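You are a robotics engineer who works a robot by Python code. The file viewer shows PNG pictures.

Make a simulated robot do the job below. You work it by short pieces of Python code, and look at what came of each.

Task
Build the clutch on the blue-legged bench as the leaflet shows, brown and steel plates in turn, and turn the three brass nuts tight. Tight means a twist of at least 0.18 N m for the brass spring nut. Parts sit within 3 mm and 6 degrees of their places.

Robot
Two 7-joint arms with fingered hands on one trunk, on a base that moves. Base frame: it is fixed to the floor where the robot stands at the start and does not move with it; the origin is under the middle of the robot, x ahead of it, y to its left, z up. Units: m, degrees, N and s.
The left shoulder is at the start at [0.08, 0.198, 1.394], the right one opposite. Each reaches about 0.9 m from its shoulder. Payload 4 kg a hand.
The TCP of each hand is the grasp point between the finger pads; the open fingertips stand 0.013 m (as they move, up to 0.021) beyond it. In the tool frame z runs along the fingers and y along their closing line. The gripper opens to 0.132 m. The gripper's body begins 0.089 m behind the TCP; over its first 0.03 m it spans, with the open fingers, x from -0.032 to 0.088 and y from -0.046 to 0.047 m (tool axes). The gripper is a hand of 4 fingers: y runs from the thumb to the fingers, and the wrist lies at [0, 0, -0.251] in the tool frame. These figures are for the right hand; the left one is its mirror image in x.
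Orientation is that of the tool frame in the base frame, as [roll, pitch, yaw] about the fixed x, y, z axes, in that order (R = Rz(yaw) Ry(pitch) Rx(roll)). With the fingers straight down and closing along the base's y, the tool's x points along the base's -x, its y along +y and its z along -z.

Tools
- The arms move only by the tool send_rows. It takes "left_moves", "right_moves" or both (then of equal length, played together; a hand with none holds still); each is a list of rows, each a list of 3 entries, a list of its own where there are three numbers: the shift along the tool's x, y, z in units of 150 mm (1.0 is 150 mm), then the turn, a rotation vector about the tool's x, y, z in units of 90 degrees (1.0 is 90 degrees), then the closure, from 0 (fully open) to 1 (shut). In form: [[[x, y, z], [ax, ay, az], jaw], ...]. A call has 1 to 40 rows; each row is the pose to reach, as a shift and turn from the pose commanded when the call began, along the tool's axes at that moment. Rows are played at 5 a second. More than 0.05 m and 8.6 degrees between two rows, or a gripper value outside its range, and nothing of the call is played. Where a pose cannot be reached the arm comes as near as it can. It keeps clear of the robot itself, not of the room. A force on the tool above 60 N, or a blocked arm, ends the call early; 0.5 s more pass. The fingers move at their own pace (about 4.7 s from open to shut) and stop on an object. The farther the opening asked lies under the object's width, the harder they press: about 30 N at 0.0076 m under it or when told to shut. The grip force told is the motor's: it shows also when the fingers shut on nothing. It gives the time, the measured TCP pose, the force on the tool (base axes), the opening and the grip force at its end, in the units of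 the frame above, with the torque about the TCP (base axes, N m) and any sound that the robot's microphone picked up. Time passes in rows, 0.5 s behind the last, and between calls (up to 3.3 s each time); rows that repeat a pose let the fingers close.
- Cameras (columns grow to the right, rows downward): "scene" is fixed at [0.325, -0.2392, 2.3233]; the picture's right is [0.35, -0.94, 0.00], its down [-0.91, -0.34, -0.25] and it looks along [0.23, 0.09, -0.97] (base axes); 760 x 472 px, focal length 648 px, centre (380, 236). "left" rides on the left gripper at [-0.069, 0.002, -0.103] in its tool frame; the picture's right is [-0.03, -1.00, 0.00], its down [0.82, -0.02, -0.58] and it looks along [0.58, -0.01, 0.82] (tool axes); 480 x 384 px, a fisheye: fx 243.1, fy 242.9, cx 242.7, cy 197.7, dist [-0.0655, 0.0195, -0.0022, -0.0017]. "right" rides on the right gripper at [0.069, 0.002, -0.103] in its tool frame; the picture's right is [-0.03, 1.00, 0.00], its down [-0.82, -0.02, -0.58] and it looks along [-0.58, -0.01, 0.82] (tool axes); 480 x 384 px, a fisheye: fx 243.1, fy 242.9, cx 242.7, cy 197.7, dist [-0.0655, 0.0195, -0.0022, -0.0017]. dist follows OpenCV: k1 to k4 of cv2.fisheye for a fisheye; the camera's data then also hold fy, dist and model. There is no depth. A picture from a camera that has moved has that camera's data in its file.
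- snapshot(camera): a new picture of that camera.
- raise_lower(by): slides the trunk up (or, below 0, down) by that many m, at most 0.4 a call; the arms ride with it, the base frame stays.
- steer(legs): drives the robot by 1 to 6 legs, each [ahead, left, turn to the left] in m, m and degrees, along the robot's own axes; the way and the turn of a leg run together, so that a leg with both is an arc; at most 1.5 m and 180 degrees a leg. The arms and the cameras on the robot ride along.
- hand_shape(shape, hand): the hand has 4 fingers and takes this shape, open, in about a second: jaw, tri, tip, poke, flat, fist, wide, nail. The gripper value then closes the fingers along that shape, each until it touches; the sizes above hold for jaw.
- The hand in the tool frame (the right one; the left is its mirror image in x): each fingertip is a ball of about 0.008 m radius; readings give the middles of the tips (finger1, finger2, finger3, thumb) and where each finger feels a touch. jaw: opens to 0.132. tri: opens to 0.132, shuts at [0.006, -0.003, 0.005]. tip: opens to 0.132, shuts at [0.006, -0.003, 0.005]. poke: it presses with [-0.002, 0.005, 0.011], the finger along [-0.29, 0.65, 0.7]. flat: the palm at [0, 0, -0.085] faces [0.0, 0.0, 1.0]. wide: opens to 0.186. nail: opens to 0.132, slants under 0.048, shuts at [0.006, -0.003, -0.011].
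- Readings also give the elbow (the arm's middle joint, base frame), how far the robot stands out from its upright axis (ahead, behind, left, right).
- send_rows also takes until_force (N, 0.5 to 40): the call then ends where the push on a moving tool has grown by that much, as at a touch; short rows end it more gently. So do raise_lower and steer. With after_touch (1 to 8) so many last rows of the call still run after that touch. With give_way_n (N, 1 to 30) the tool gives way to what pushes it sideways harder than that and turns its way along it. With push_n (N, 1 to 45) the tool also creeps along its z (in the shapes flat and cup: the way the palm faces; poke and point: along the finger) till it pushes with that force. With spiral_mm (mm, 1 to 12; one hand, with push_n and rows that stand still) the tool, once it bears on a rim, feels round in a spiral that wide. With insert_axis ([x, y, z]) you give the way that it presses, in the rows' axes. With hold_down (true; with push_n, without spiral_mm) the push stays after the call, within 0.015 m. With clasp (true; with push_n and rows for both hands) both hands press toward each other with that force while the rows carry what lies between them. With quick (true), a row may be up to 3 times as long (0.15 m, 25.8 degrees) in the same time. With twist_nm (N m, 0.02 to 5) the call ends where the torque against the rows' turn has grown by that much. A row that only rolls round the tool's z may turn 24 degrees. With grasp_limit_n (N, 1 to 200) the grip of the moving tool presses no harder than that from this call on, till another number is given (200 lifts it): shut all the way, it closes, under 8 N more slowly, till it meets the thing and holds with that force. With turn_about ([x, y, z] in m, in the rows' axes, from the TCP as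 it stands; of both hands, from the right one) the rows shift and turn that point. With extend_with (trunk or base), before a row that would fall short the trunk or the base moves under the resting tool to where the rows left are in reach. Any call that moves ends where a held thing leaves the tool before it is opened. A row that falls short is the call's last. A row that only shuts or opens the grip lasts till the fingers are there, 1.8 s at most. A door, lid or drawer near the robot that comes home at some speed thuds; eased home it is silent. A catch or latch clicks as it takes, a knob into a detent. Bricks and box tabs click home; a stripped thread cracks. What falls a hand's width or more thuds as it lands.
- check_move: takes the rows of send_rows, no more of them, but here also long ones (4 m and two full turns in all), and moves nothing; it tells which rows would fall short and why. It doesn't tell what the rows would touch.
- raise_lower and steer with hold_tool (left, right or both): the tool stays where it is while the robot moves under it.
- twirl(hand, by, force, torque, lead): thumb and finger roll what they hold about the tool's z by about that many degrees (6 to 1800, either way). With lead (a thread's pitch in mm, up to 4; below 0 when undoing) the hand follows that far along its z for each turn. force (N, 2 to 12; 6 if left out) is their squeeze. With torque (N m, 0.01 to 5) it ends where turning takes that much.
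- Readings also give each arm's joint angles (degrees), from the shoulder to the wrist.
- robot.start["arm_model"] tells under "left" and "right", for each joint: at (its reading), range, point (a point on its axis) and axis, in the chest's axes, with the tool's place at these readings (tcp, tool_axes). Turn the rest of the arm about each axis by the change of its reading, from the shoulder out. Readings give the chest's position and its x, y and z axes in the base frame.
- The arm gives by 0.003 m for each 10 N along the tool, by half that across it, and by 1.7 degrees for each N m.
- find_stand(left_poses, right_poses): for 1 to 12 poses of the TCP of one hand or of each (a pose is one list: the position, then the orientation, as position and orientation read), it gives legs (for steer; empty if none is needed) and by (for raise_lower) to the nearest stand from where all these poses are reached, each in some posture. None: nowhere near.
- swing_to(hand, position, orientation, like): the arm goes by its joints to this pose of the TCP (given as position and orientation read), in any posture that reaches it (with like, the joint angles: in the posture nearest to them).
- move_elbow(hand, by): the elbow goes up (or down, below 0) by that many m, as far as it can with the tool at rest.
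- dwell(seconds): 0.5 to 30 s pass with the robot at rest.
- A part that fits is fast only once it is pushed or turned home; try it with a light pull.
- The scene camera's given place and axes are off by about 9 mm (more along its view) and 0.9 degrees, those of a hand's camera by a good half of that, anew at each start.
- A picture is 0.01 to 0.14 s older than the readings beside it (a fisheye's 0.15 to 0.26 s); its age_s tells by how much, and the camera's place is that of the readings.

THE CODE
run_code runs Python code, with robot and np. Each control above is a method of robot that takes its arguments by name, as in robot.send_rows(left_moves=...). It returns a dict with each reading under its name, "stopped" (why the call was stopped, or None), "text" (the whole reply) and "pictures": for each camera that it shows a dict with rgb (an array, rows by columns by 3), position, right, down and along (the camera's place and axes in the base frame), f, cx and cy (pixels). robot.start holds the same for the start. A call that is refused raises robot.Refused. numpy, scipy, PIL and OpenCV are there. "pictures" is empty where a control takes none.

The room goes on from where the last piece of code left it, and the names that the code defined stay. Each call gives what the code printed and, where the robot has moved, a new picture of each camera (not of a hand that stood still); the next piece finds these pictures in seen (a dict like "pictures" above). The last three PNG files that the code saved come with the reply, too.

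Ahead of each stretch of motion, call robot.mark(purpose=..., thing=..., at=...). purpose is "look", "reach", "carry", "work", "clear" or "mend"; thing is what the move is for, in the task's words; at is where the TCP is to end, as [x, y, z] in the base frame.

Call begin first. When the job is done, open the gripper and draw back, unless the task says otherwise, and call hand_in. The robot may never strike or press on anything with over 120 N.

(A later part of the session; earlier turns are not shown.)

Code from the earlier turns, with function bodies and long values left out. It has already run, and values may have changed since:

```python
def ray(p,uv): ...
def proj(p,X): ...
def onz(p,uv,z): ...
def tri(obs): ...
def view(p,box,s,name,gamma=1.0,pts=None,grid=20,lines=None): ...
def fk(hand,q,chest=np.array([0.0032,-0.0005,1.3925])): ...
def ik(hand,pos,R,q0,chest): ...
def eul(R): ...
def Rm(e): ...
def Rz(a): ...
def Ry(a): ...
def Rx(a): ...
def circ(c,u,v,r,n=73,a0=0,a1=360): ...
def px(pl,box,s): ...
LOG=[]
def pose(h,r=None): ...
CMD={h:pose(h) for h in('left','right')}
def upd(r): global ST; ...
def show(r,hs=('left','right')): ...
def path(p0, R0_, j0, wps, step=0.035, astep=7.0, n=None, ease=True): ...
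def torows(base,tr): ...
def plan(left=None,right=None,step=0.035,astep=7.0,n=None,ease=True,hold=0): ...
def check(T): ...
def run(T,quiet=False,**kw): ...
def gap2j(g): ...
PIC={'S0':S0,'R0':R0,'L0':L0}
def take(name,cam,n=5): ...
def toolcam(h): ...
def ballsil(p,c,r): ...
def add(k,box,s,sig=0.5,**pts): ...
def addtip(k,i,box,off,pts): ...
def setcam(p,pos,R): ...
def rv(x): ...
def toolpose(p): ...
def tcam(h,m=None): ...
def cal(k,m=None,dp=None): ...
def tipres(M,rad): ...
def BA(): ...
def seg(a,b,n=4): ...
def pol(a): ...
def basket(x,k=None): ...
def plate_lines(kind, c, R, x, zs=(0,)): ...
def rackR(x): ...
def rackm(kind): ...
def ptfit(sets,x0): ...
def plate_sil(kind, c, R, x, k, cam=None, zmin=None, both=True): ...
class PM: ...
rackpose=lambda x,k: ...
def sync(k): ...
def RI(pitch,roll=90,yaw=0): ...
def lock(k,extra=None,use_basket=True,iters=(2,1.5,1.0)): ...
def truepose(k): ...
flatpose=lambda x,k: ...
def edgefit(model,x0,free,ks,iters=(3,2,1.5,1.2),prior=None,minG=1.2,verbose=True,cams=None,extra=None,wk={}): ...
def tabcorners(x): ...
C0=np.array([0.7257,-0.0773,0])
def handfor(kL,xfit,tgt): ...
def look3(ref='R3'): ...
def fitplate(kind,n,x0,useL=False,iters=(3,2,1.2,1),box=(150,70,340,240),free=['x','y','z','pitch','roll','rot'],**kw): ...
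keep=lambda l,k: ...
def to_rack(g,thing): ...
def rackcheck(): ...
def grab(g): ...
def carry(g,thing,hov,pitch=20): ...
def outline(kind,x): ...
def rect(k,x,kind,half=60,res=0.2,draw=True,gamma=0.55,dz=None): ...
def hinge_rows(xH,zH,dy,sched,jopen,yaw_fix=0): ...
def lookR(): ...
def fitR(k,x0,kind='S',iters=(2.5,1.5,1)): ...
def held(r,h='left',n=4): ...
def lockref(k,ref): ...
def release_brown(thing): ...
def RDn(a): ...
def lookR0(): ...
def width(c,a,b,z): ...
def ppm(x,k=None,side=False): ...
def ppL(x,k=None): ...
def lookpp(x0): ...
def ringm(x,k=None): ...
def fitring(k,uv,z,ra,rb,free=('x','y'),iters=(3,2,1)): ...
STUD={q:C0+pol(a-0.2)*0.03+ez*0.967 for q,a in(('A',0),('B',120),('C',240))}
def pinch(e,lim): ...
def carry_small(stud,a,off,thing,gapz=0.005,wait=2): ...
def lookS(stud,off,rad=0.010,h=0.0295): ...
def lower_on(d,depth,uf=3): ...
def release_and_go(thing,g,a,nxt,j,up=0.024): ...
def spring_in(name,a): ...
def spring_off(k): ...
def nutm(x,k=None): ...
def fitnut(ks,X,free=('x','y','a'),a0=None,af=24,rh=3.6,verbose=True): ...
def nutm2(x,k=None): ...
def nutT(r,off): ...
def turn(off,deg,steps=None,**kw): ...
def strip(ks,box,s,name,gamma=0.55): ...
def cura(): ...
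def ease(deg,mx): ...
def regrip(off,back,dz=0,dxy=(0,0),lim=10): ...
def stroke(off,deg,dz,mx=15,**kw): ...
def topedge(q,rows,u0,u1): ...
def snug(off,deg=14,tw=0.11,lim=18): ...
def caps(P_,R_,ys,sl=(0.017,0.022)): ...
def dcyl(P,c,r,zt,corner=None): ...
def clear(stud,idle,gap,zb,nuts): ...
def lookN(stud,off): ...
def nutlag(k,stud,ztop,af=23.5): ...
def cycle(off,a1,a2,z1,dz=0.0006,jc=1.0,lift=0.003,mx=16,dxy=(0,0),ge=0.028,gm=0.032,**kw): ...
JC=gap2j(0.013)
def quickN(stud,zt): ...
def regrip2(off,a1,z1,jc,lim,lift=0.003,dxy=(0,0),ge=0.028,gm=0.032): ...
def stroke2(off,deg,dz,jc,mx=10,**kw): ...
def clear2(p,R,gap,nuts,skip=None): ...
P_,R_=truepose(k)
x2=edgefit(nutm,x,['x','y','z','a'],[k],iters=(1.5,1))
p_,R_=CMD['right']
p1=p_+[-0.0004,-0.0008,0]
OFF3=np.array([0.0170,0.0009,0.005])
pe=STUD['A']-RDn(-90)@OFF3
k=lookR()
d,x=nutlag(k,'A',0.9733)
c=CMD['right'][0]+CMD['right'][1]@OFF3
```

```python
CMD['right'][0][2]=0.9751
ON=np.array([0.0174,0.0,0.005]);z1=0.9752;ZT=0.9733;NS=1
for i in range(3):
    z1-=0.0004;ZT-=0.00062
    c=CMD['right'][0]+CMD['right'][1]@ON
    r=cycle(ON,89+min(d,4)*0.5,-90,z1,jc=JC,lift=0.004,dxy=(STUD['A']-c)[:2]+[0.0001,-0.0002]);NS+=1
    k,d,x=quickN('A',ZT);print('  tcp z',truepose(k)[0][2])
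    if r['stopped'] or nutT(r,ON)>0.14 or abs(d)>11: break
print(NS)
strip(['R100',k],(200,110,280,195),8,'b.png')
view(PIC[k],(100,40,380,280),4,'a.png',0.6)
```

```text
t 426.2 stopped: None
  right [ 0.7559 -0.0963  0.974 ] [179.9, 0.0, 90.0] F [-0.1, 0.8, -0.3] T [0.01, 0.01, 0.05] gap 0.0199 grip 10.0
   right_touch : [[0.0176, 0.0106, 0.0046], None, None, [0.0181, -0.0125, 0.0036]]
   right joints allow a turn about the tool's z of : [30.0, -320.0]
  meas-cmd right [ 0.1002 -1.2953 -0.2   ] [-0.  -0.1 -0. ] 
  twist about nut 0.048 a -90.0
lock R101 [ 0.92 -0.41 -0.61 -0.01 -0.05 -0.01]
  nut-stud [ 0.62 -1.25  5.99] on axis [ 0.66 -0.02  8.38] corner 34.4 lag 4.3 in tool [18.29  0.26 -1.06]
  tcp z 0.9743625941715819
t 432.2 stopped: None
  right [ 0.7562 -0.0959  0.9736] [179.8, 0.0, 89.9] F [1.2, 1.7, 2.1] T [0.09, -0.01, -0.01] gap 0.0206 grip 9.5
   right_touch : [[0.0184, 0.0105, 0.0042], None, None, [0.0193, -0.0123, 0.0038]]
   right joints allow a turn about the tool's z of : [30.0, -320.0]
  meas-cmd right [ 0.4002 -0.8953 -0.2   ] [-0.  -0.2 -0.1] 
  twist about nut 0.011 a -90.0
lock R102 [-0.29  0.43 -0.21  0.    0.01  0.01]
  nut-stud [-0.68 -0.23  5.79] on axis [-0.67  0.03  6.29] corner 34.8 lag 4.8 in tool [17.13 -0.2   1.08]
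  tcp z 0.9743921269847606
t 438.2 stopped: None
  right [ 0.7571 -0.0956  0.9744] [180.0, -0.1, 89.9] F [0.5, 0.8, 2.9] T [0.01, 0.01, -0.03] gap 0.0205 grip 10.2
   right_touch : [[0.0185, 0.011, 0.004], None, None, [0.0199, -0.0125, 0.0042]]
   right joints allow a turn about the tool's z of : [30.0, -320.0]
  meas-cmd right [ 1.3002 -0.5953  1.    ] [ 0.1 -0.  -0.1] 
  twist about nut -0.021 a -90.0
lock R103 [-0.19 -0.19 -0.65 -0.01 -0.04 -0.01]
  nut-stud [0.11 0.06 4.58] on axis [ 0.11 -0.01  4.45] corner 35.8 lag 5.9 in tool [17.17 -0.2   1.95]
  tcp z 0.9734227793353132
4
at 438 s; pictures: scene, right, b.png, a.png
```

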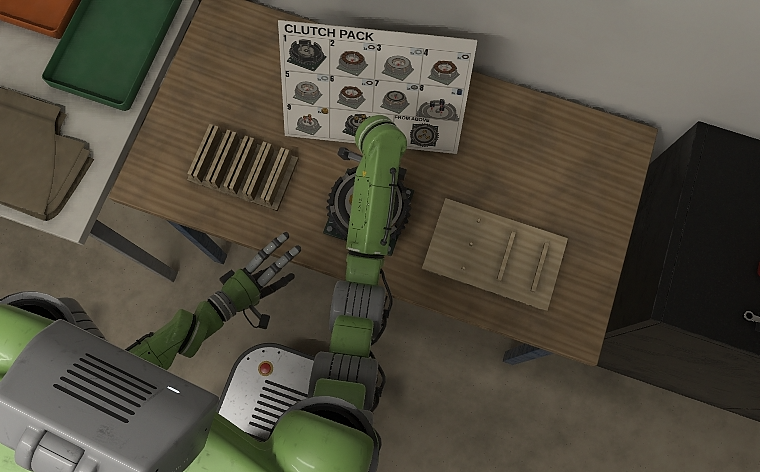

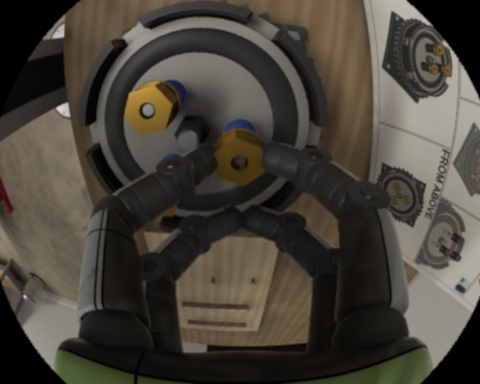

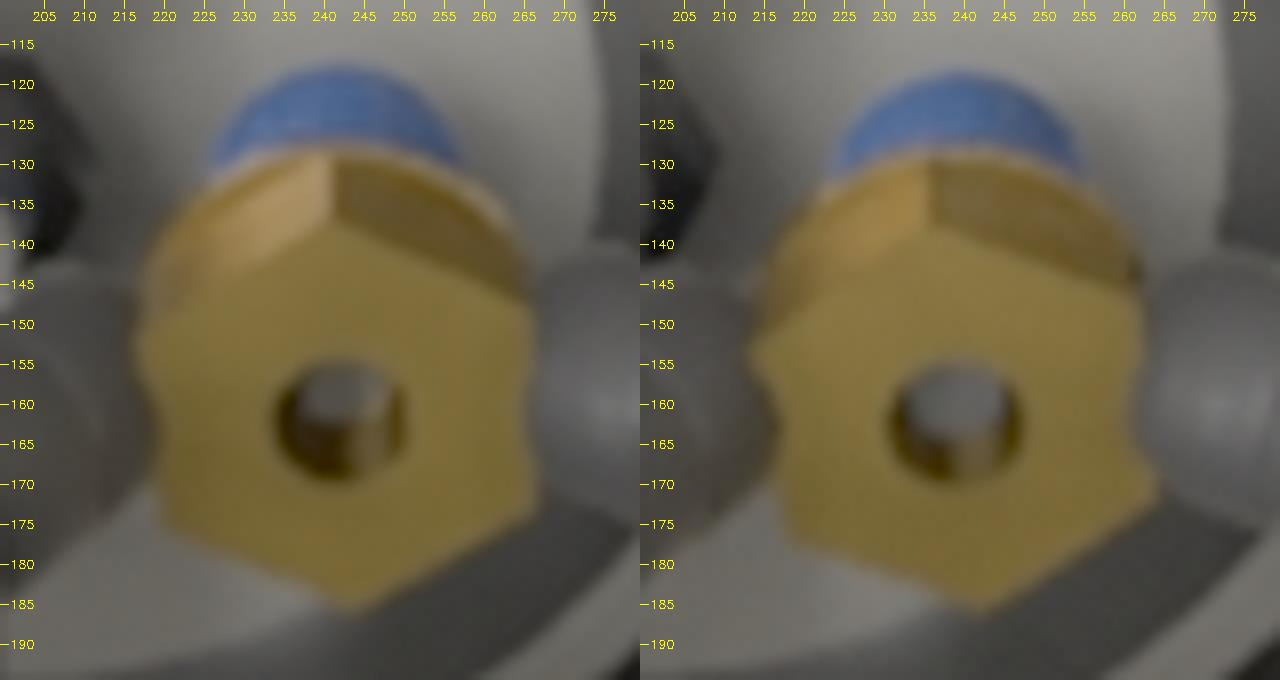

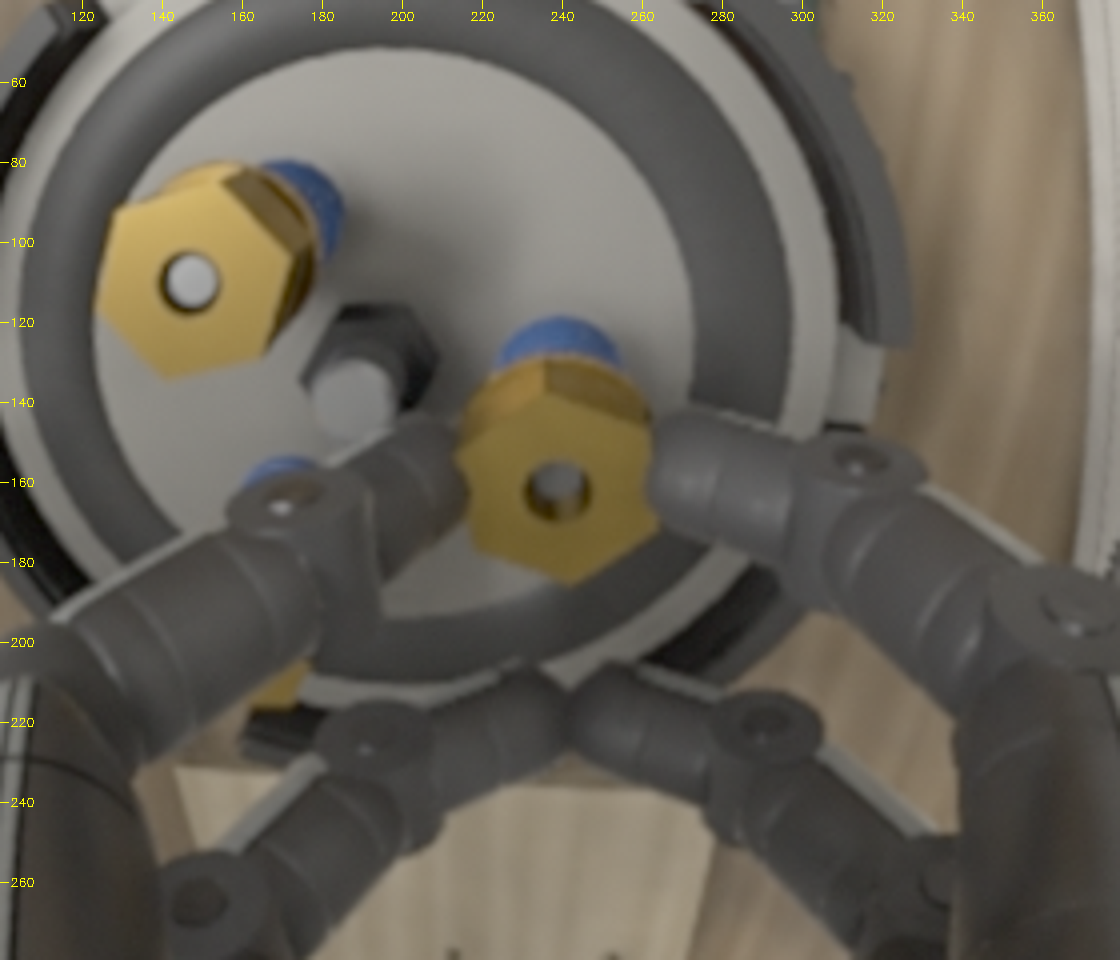

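```python
for i in range(4):
    z1-=0.0005;ZT-=0.00062
    c=CMD['right'][0]+CMD['right'][1]@ON
    r=cycle(ON,90 if i<2 else 89,-90 if i<2 else -89,z1,jc=JC,lift=0.004,dxy=(STUD['A']-c)[:2]+[0.0001,-0.0002]);NS+=1
    k,d,x=quickN('A',ZT);print('  tcp z',truepose(k)[0][2])
    if r['stopped'] or nutT(r,ON)>0.14 or abs(d)>16: break
print(NS)
strip(['R103',k],(200,110,280,195),8,'b.png')
```

```text
t 444.6 stopped: None
  right [ 0.7552 -0.0953  0.9716] [180.0, 0.0, 90.1] F [-2.2, 1.9, -0.9] T [0.01, 0.02, 0.08] gap 0.0167 grip 9.8
   right_touch : [[0.0176, 0.0117, 0.005], None, None, [0.0194, -0.0105, 0.0048]]
   right joints allow a turn about the tool's z of : [30.0, -320.0]
  meas-cmd right [-0.5998 -0.2953 -1.3   ] [-0.  -0.   0.1] 
  twist about nut 0.042 a -90.0
lock R104 [-0.22  0.32 -0.39 -0.01 -0.02  0.03]
  nut-stud [-0.42  0.12  3.09] on axis [-0.43  0.01  2.88] corner 36.6 lag 6.5 in tool [16.59  0.85  1.98]
  tcp z 0.971856473527544
t 451.2 stopped: None
  right [ 0.7553 -0.0954  0.9714] [-179.9, -0.1, 90.3] F [-1.7, 2.2, -0.7] T [0.01, -0.01, 0.02] gap 0.0174 grip 9.7
   right_touch : [[0.0177, 0.0119, 0.0042], None, None, [0.0194, -0.0115, 0.0054]]
   right joints allow a turn about the tool's z of : [30.0, -320.0]
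  meas-cmd right [-0.4998 -0.3953 -1.    ] [0.1 0.1 0.3] 
  twist about nut -0.009 a -90.0
lock R105 [ 0.06  0.37 -0.1   0.   -0.02  0.  ]
  nut-stud [-0.22 -0.06  3.11] on axis [-0.22  0.01  3.24] corner 36.7 lag 6.5 in tool [16.57  0.7   1.74]
  tcp z 0.971957131398216
t 458.0 stopped: None
  right [ 0.7554 -0.095   0.9721] [180.0, 0.2, 91.3] F [-0.1, -0.2, -0.1] T [0.0, 0.01, 0.03] gap 0.0157 grip 10.0
   right_touch : [[0.0187, 0.0119, 0.0047], None, None, [0.0189, -0.0099, 0.0052]]
   right joints allow a turn about the tool's z of : [30.0, -320.0]
  meas-cmd right [-0.7035  0.0021  0.2   ] [-0.2 -0.   0.3] 
  twist about nut 0.028 a -89.0
lock R106 [ 0.24 -0.27 -1.64 -0.07 -0.06 -0.06]
  nut-stud [-0.35 -1.02  1.64] on axis [-0.33  0.    3.64] corner 38.8 lag 7.5 in tool [18.17  0.55  0.06]
  tcp z 0.9707867865699914
t 464.7 stopped: None
  right [ 0.7561 -0.0949  0.9715] [-179.8, 0.1, 91.1] F [-2.2, -1.0, 0.4] T [-0.01, 0.02, 0.09] gap 0.0155 grip 9.6
   right_touch : [[0.0179, 0.0124, 0.0048], None, None, [0.0184, -0.0109, 0.005]]
   right joints allow a turn about the tool's z of : [30.0, -320.0]
  meas-cmd right [-0.0035  0.1021  0.1   ] [-0.1  0.2  0.1] 
  twist about nut 0.051 a -89.0
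lock R107 [-0.35  0.31 -0.5   0.02  0.01  0.02]
  nut-stud [ 0.04 -0.32  2.55] on axis [ 0.04 -0.    3.17] corner 38.9 lag 7.8 in tool [16.96  1.05  1.33]
  tcp z 0.9715371645922727
8
at 465 s; pictures: scene, right, b.png
```

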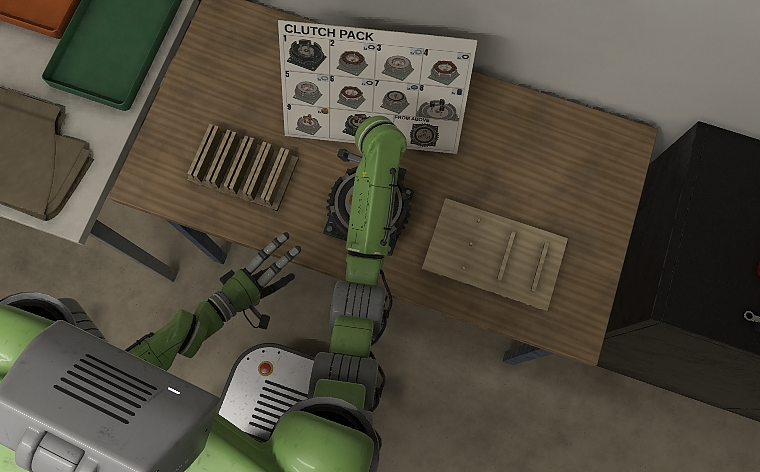

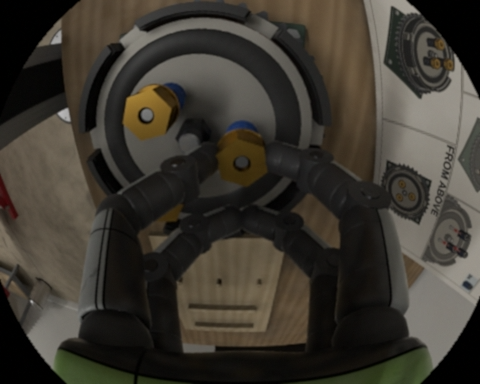

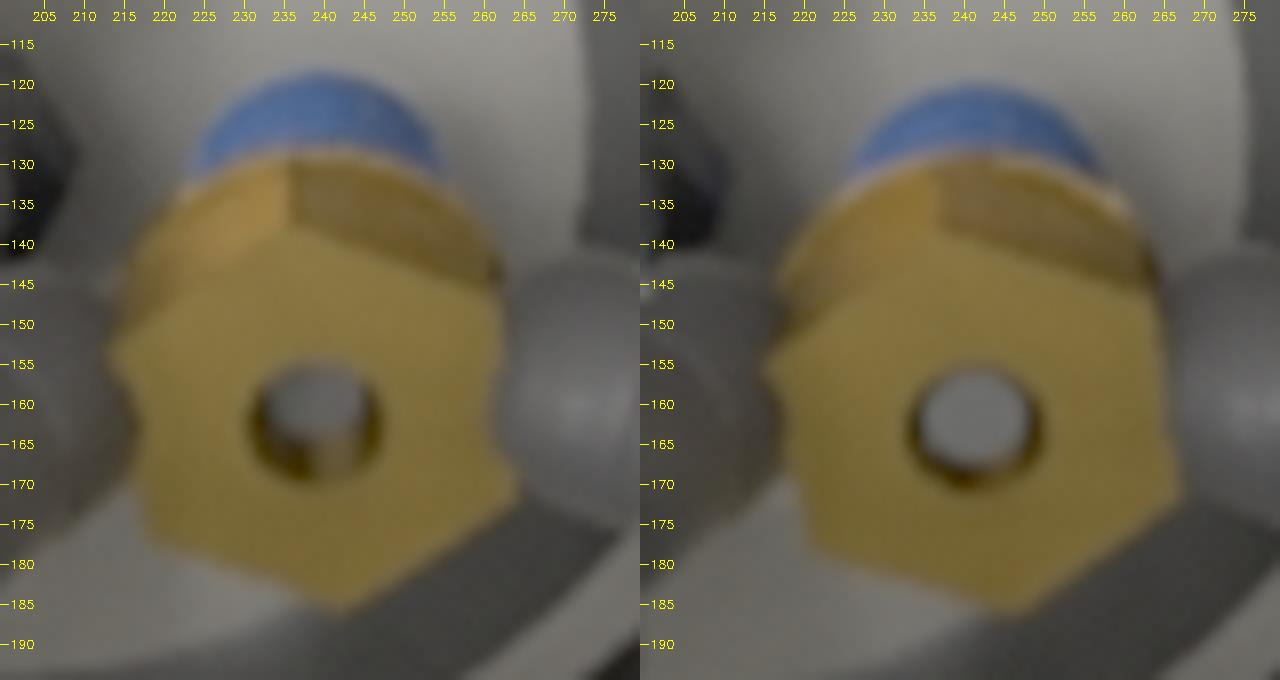

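```python
r=regrip2(ON,38.9,0.9688,1.0,16,lift=0.005)
p_,R_=CMD['right'];c=p_+R_@ON;a=cura()
ts=[4]+list(range(12,69,8))+list(np.arange(74,126,3.6))
r=run({'right':[(c-[0,0,0.0004*t/125]-RDn(a-t)@ON,RDn(a-t),1.0) for t in ts]},twist_nm=0.29)
print('twist about nut %.3f'%nutT(r,ON),cura())
k=lookR();d,x=nutlag(k,'A',0.9687)
strip(['R75','R94',k],(205,110,275,195),7,'a.png')
```

```text
regrip t 468.9 None F [-1.1, -0.3, 0.4] T [0.03, 0.01, 0.0] grip 15.7 [[0.0175, 0.0123, 0.0048], None, None, [0.0182, -0.0106, 0.005]]
t 477.0 stopped: None
  right [ 0.757  -0.0956  0.9678] [180.0, -0.2, 94.8] F [-1.9, -0.2, 2.8] T [0.01, -0.04, 0.24] gap 0.0138 grip 15.8
   right_touch : [[0.0171, 0.0113, 0.0043], None, None, [0.0189, -0.0114, 0.0056]]
   right joints allow a turn about the tool's z of : [30.0, -320.0]
  meas-cmd right [-0.165  -0.6489 -0.6019] [0.2  0.02 0.3 ] 
twist about nut 0.207 -85.49999999999993
lock R108 [ 0.84 -1.08 -1.14 -0.02 -0.06  0.16]
tool [ 0.7574 -0.0953  0.9678] [179.9231  -0.1469  94.9429]
  nut-stud [ 0.5  -0.98  0.71] on axis [0.46 0.02 2.67] corner 45.6 lag 10.7 in tool [17.94  0.33 -1.82]
at 477 s; pictures: scene, right, a.png
```

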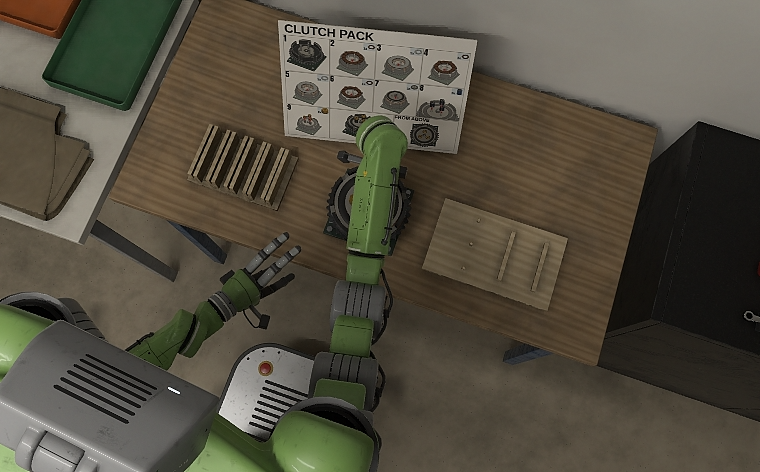

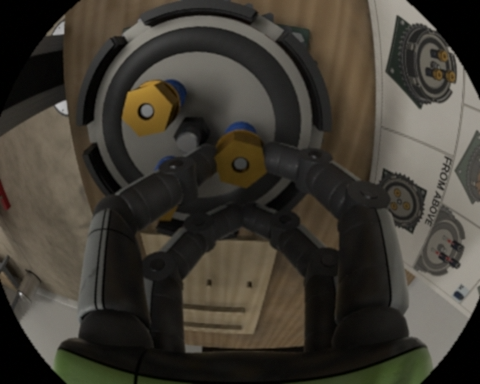

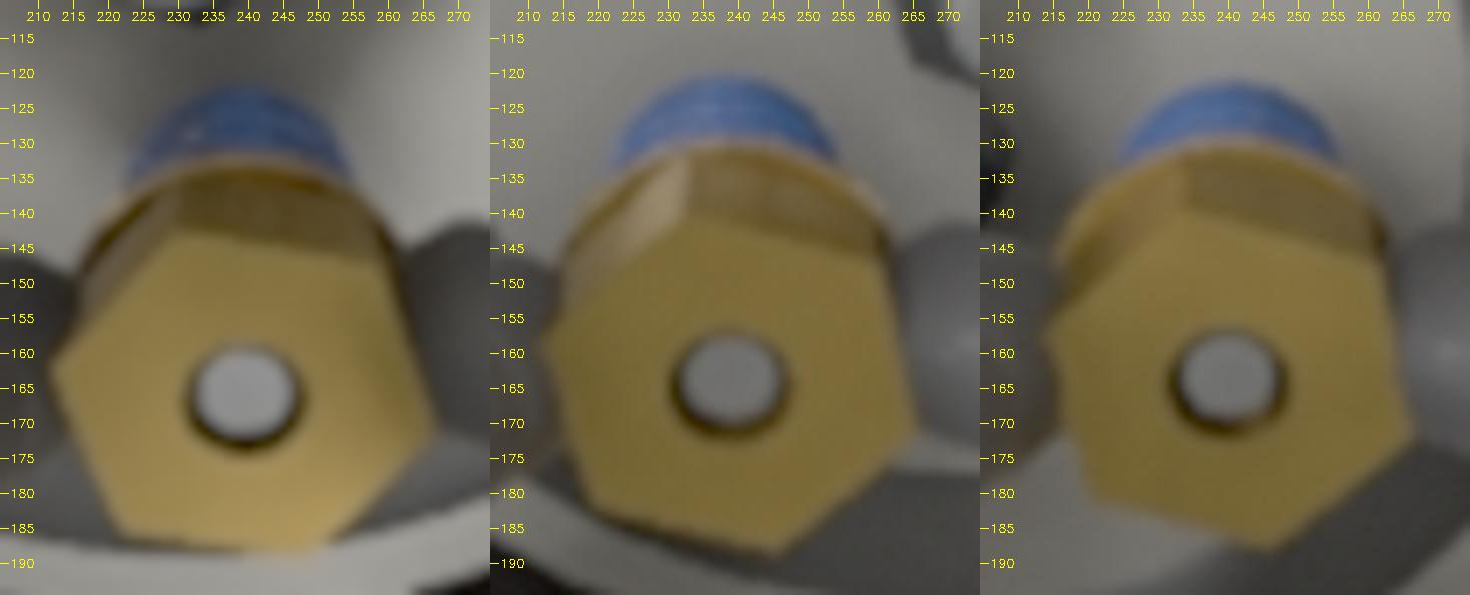

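```python
p_,R_=CMD['right'];c=p_+R_@ON;a=cura()
ts=np.arange(1.5,13.6,1.5)
r=run({'right':[(c+[-0.0002,0,0.0006]-RDn(a-t)@ON,RDn(a-t),1.0) for t in ts]},twist_nm=0.10,grasp_limit_n=18)
print('twist about nut %.3f'%nutT(r,ON),cura())
k=lookR();d,x=nutlag(k,'A',0.9687)
strip(['R108',k],(205,110,275,195),7,'a.png')
```

```text
t 480.1 stopped: None
  right [ 0.7527 -0.0955  0.9694] [179.7, 0.0, 82.0] F [-1.8, -0.3, -0.1] T [0.0, -0.01, 0.37] gap 0.0137 grip 18.1
   right_touch : [[0.017, 0.011, 0.0045], None, None, [0.0192, -0.0123, 0.0047]]
   right joints allow a turn about the tool's z of : [20.0, -330.0]
  meas-cmd right [-0.1779 -0.7095  0.3981] [-0.04 -0.3   1.  ] 
twist about nut 0.340 -98.99999999999994
lock R109 [ 0.54 -0.31 -1.35 -0.   -0.04 -0.01]
tool [ 0.7531 -0.0949  0.9681] [179.5784   0.0439  81.9734]
  nut-stud [ 0.3  -1.01  0.54] on axis [ 0.46 -0.08  2.38] corner 36.3 lag 14.4 in tool [17.64  0.59 -1.32]
at 480 s; pictures: scene, right, a.png
```

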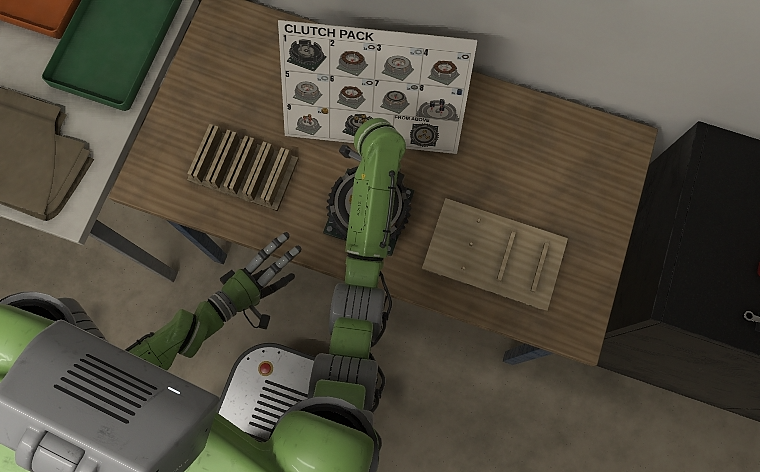

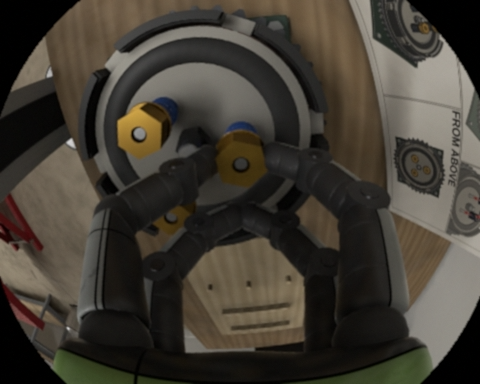

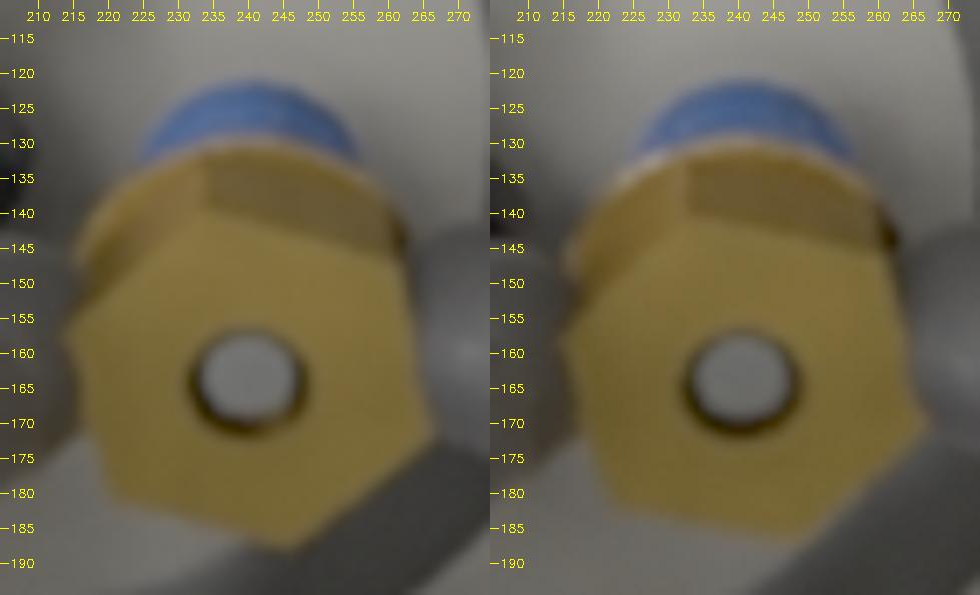

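```python
p_,R_=CMD['right'];c=p_+R_@ON;a=cura()
pf=np.array([0.60,-0.21,1.07])
robot.mark(purpose='clear',thing='third brass nut',at=pf.tolist())
T=[(p_,R_,gap2j(0.010))]
for t,gp in((4,0.012),(9,0.016),(14,0.020),(17,0.026)): T.append((c+[0,0,0.0005*t/17]-RDn(a+t)@ON,RDn(a+t),gap2j(gp)))
q,Rq,_=T[-1];T.append((q,Rq,gap2j(0.030)))
for z in(0.003,0.010,0.022,0.038): T.append((q+[0,0,z],Rq,gap2j(0.030)))
print([clear2(u,R,(1-j)*0.132,{'B':9.2,'C':1.8})['C'] for u,R,j in T])
T2=path(T[-1][0],Rq,T[-1][2],[(q+[-0.03,-0.02,0.075],RDn(a+35),0.55),(pf,RDn(0),0.0)],0.03,7.5,None,True)
T+=T2;print(len(T));print(check({'right':T}))
r=run({'right':T},grasp_limit_n=2)
print(r['text'][-400:])
take('Sf','scene',8);take('Lf','left',12);k=lookR()
view(PIC['Lf'],(200,55,310,155),9,'a.png',0.6,grid=10)
u=proj(cal(k),np.array([C0[0],C0[1],0.93]))[0].astype(int);print(u)
view(PIC[k],(max(u[0]-85,0),max(u[1]-85,0),u[0]+85,u[1]+85),6,'b.png',0.6,grid=20)
view(PIC['Sf'],(170,10,590,330),3.2,'c.png',0.7)
```

```text
[-0.5, 1.0, 2.6, 4.4, 4.5, 3.2, 5.1, 9.5, 17.1, 30.1]
23
every row is in reach
right fingertips at the last pose, as now bent (base frame): [[0.582, -0.193, 1.065], [0.618, -0.205, 1.065], [0.618, -0.215, 1.065], [0.583, -0.227, 1.064]]
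None
t 485.7 stopped: None
  right [ 0.5982 -0.2106  1.0704] [179.9, 0.1, -179.9] F [-0.8, -0.4, -0.5] T [0.0, 0.03, -0.03] gap 0.1233 grip 0.1
   right joints allow a turn about the tool's z of : [150.0, -190.0]
  meas-cmd right [-1.8 -0.6  0.4] [ 0.1 -0.1  0.1] 
 [2.2, -34.3, 93.9, 56.2, 113.3, 155.9, 20.8]
right_elbow: [0.3088, -0.2017, 1.2197]
right joints allow a turn about the tool's z of: [150.0, -190.0]
trunk travel left (down, up): [-0.822, 0.018]
robot x, y, heading: [0.1627, -0.0023, 0.0]
stands out: [0.497, 0.275, 0.363, 0.295]
chest position: [0.1607, -0.0012, 1.4129]
chest axes: [[1.0, 0.0, -0.0005], [0.0, 1.0, -0.0001], [0.0005, 0.0001, 1.0]]
lock R110 [-0.3  -0.14 -0.71 -0.05  0.05 -0.  ]
tool [ 0.5978 -0.2108  1.0696] [ 179.9365    0.0417 -179.8441]
[340 211]
at 486 s; pictures: scene, right, a.png, b.png, c.png
```

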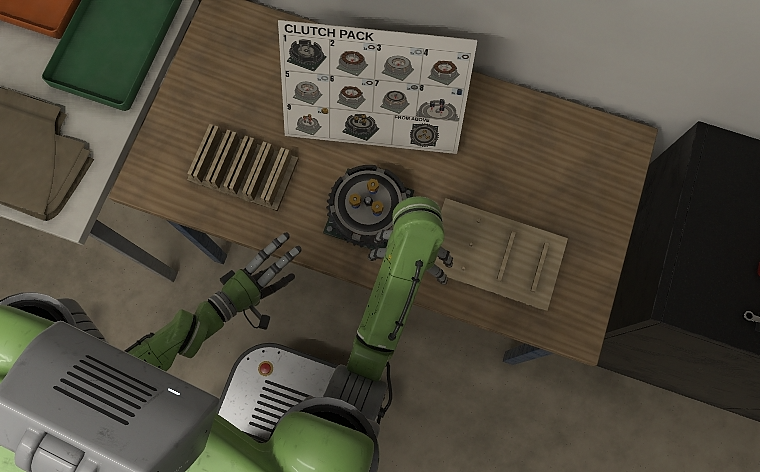

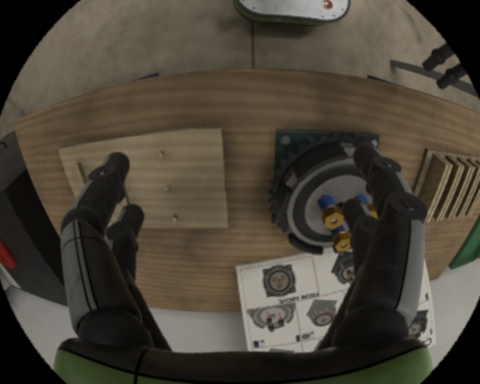

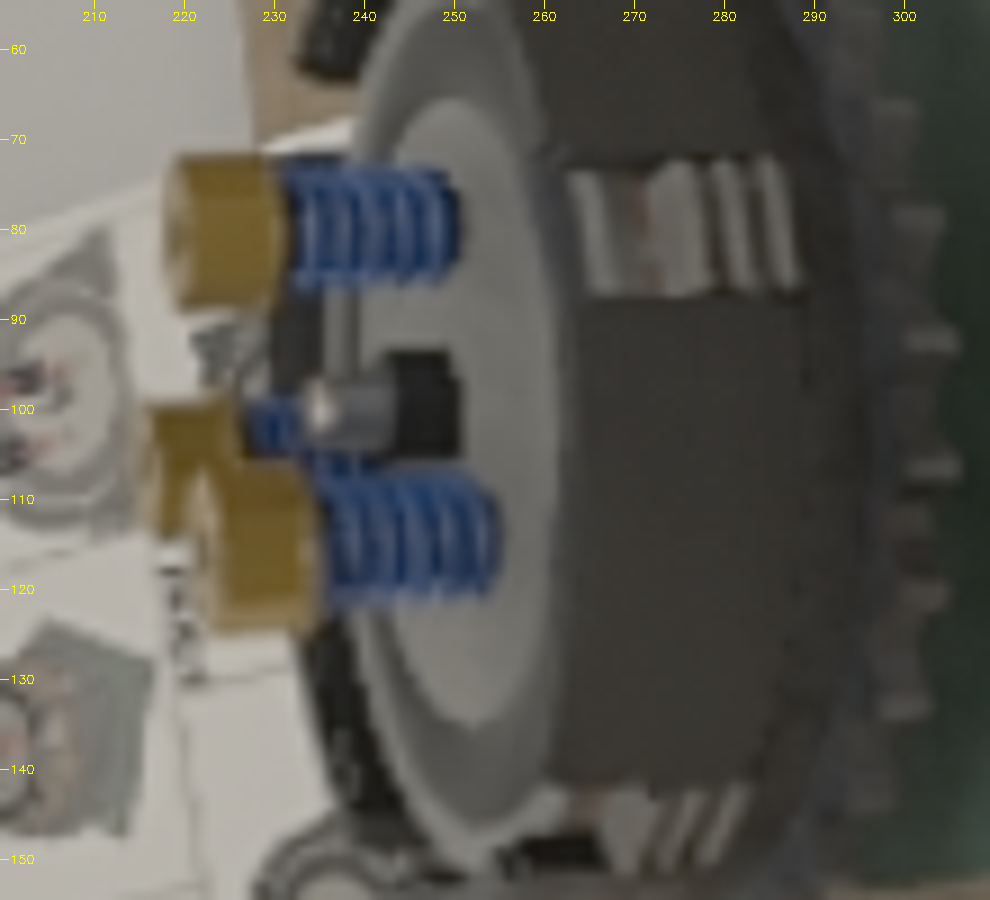

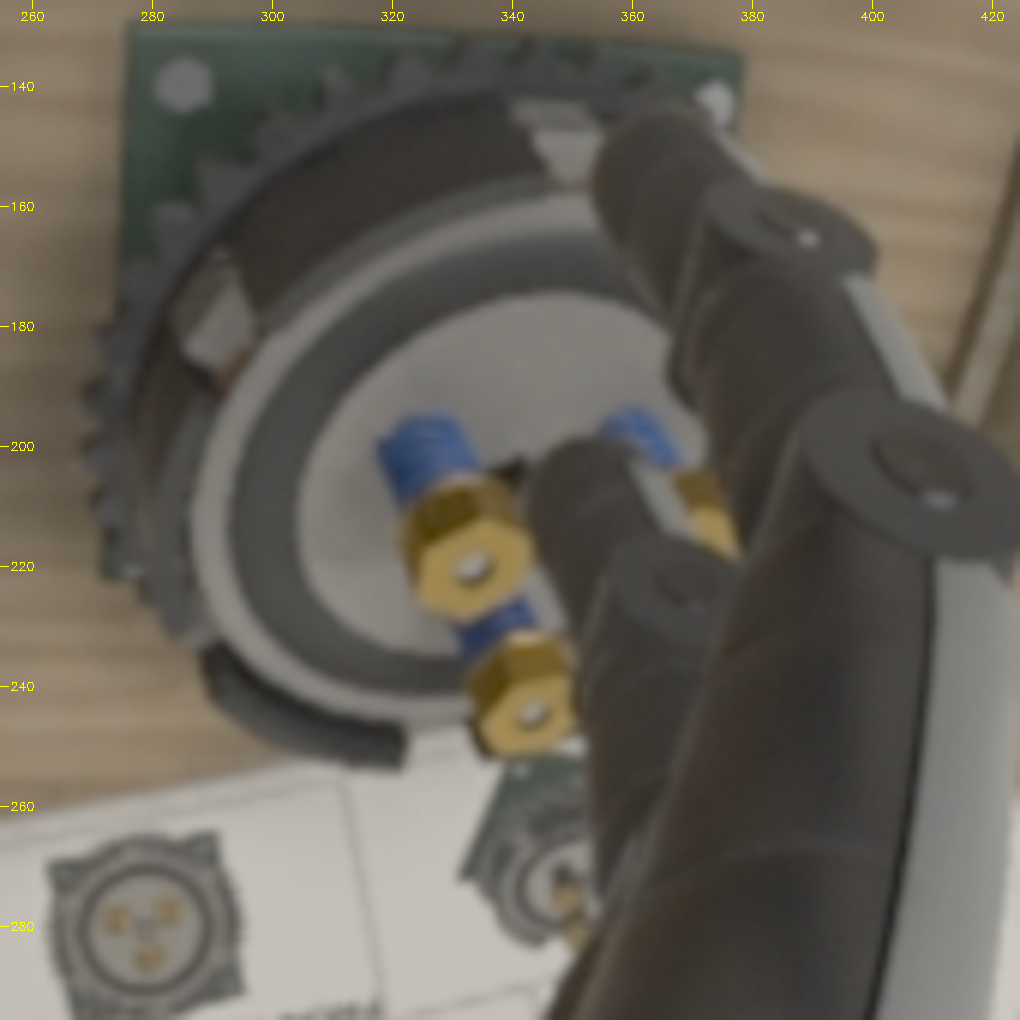

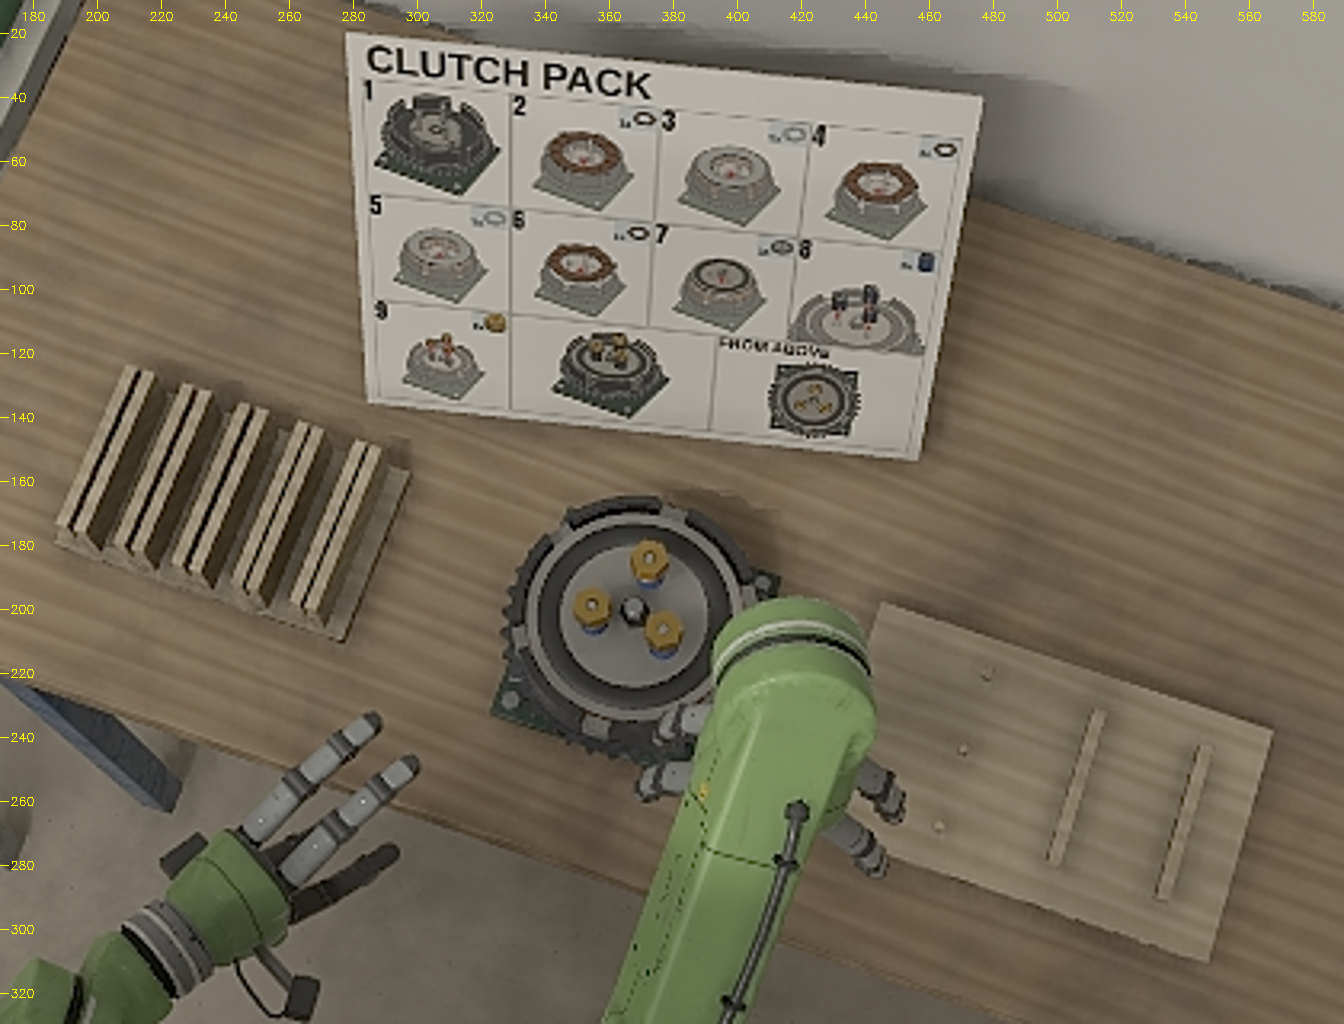

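```python
lock('Lf');L=[];LL=[]
for s,a0,ks in(('A',36.3,[k]),('C',1.8,[k]),('B',9.2,['R109'])):
    X=STUD[s]+[0,0,0.0018]
    for da in(-8,0,8):
        x=edgefit(nutm,dict(x=X[0]*1000,y=X[1]*1000,z=X[2]*1000,a=a0+da,af=23.7,rh=4.1),['x','y','a'],ks,iters=(1.5,1,1),verbose=False)
        print(s,'was',a0,'now',round(x['a'],1),'off',np.round([x['x']-X[0]*1000,x['y']-X[1]*1000],1))
    x0=dict(x=X[0]*1000,y=X[1]*1000,z=X[2]*1000,a=a0,af=23.7,rh=4.1)
    L+=[proj(cal(k),l) for l in nutm(x0)];LL+=[proj(cal('Lf'),l) for l in nutm(x0)]
view(PIC[k],(310,190,380,260),13,'a.png',0.6,lines=L,grid=10)
view(PIC['Lf'],(205,60,275,130),13,'b.png',0.6,lines=LL,grid=10)
print([ (r_['time_s'],l) for r_ in LOG for l in r_['text'].split('\n') if any(w in l.lower() for w in('sound','crack','thud','click','heard'))])
```

```text
lock Lf [-0.21  0.12 -0.25 -0.05 -0.02  0.  ]
A was 36.3 now 35.2 off [-3.6 -1.7]
A was 36.3 now 37.7 off [-3.5 -1.7]
A was 36.3 now 38.6 off [-3.4 -1.9]
C was 1.8 now 4.6 off [-3.1 -1.1]
C was 1.8 now 4.5 off [-3.1 -1.1]
C was 1.8 now 5.2 off [-3.1 -1.1]
B was 9.2 now 10.4 off [ 0.1 -0.3]
B was 9.2 now 10.3 off [ 0.1 -0.3]
B was 9.2 now 10.6 off [ 0.1 -0.3]
[]
at 486 s; pictures: a.png, b.png
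```

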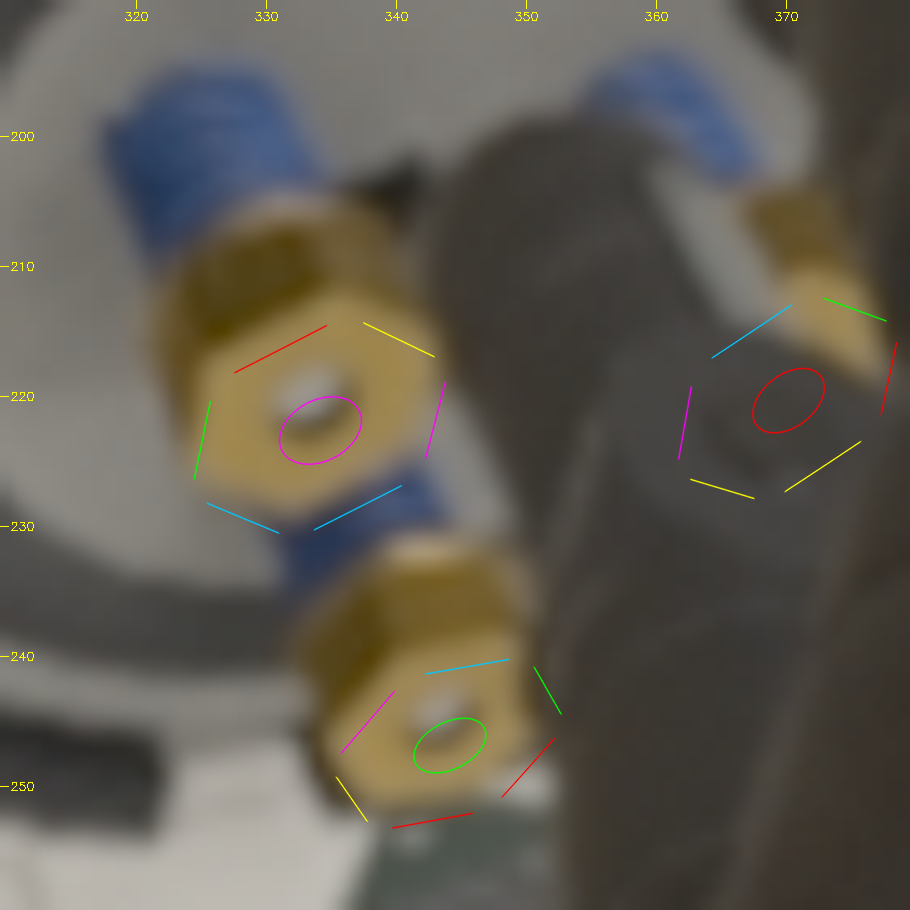

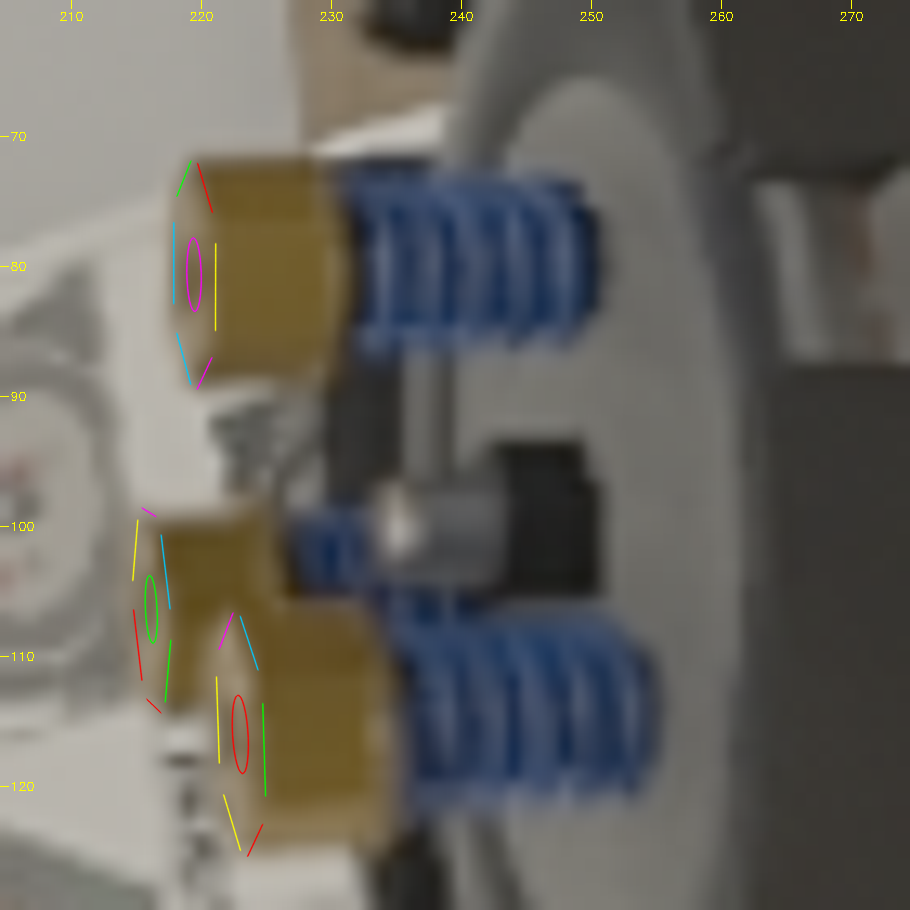

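```python
for s,a0,kk in(('C',1.8,['R94','R98','R99']),('B',9.2,['R74','R75','R93','R94','R100','R103','R107','R108','R109'])):
    X=STUD[s]+[0,0,0.0018];o=[]
    for q in kk:
        x=edgefit(nutm,dict(x=X[0]*1000,y=X[1]*1000,z=X[2]*1000,a=a0,af=23.7,rh=4.1),['x','y','a','af'],[q],iters=(2,1.5,1,1),verbose=False);o.append((q,round(float(x['a']),1)))
    print(s,o)
r_=robot.snapshot(camera='right');print(r_.get('right_finger_gap'),r_.get('left_finger_gap'))
```

```text
C [('R94', 1.7), ('R98', 3.7), ('R99', 3.4)]
B [('R74', 9.9), ('R75', 9.1), ('R93', 10.8), ('R94', 10.0), ('R100', 8.8), ('R103', 7.4), ('R107', 8.9), ('R108', 10.0), ('R109', 10.6)]
None None
at 486 s; pictures: none, as the robot has not moved
```

Request:
hand_in()

```text
Handed in.
```

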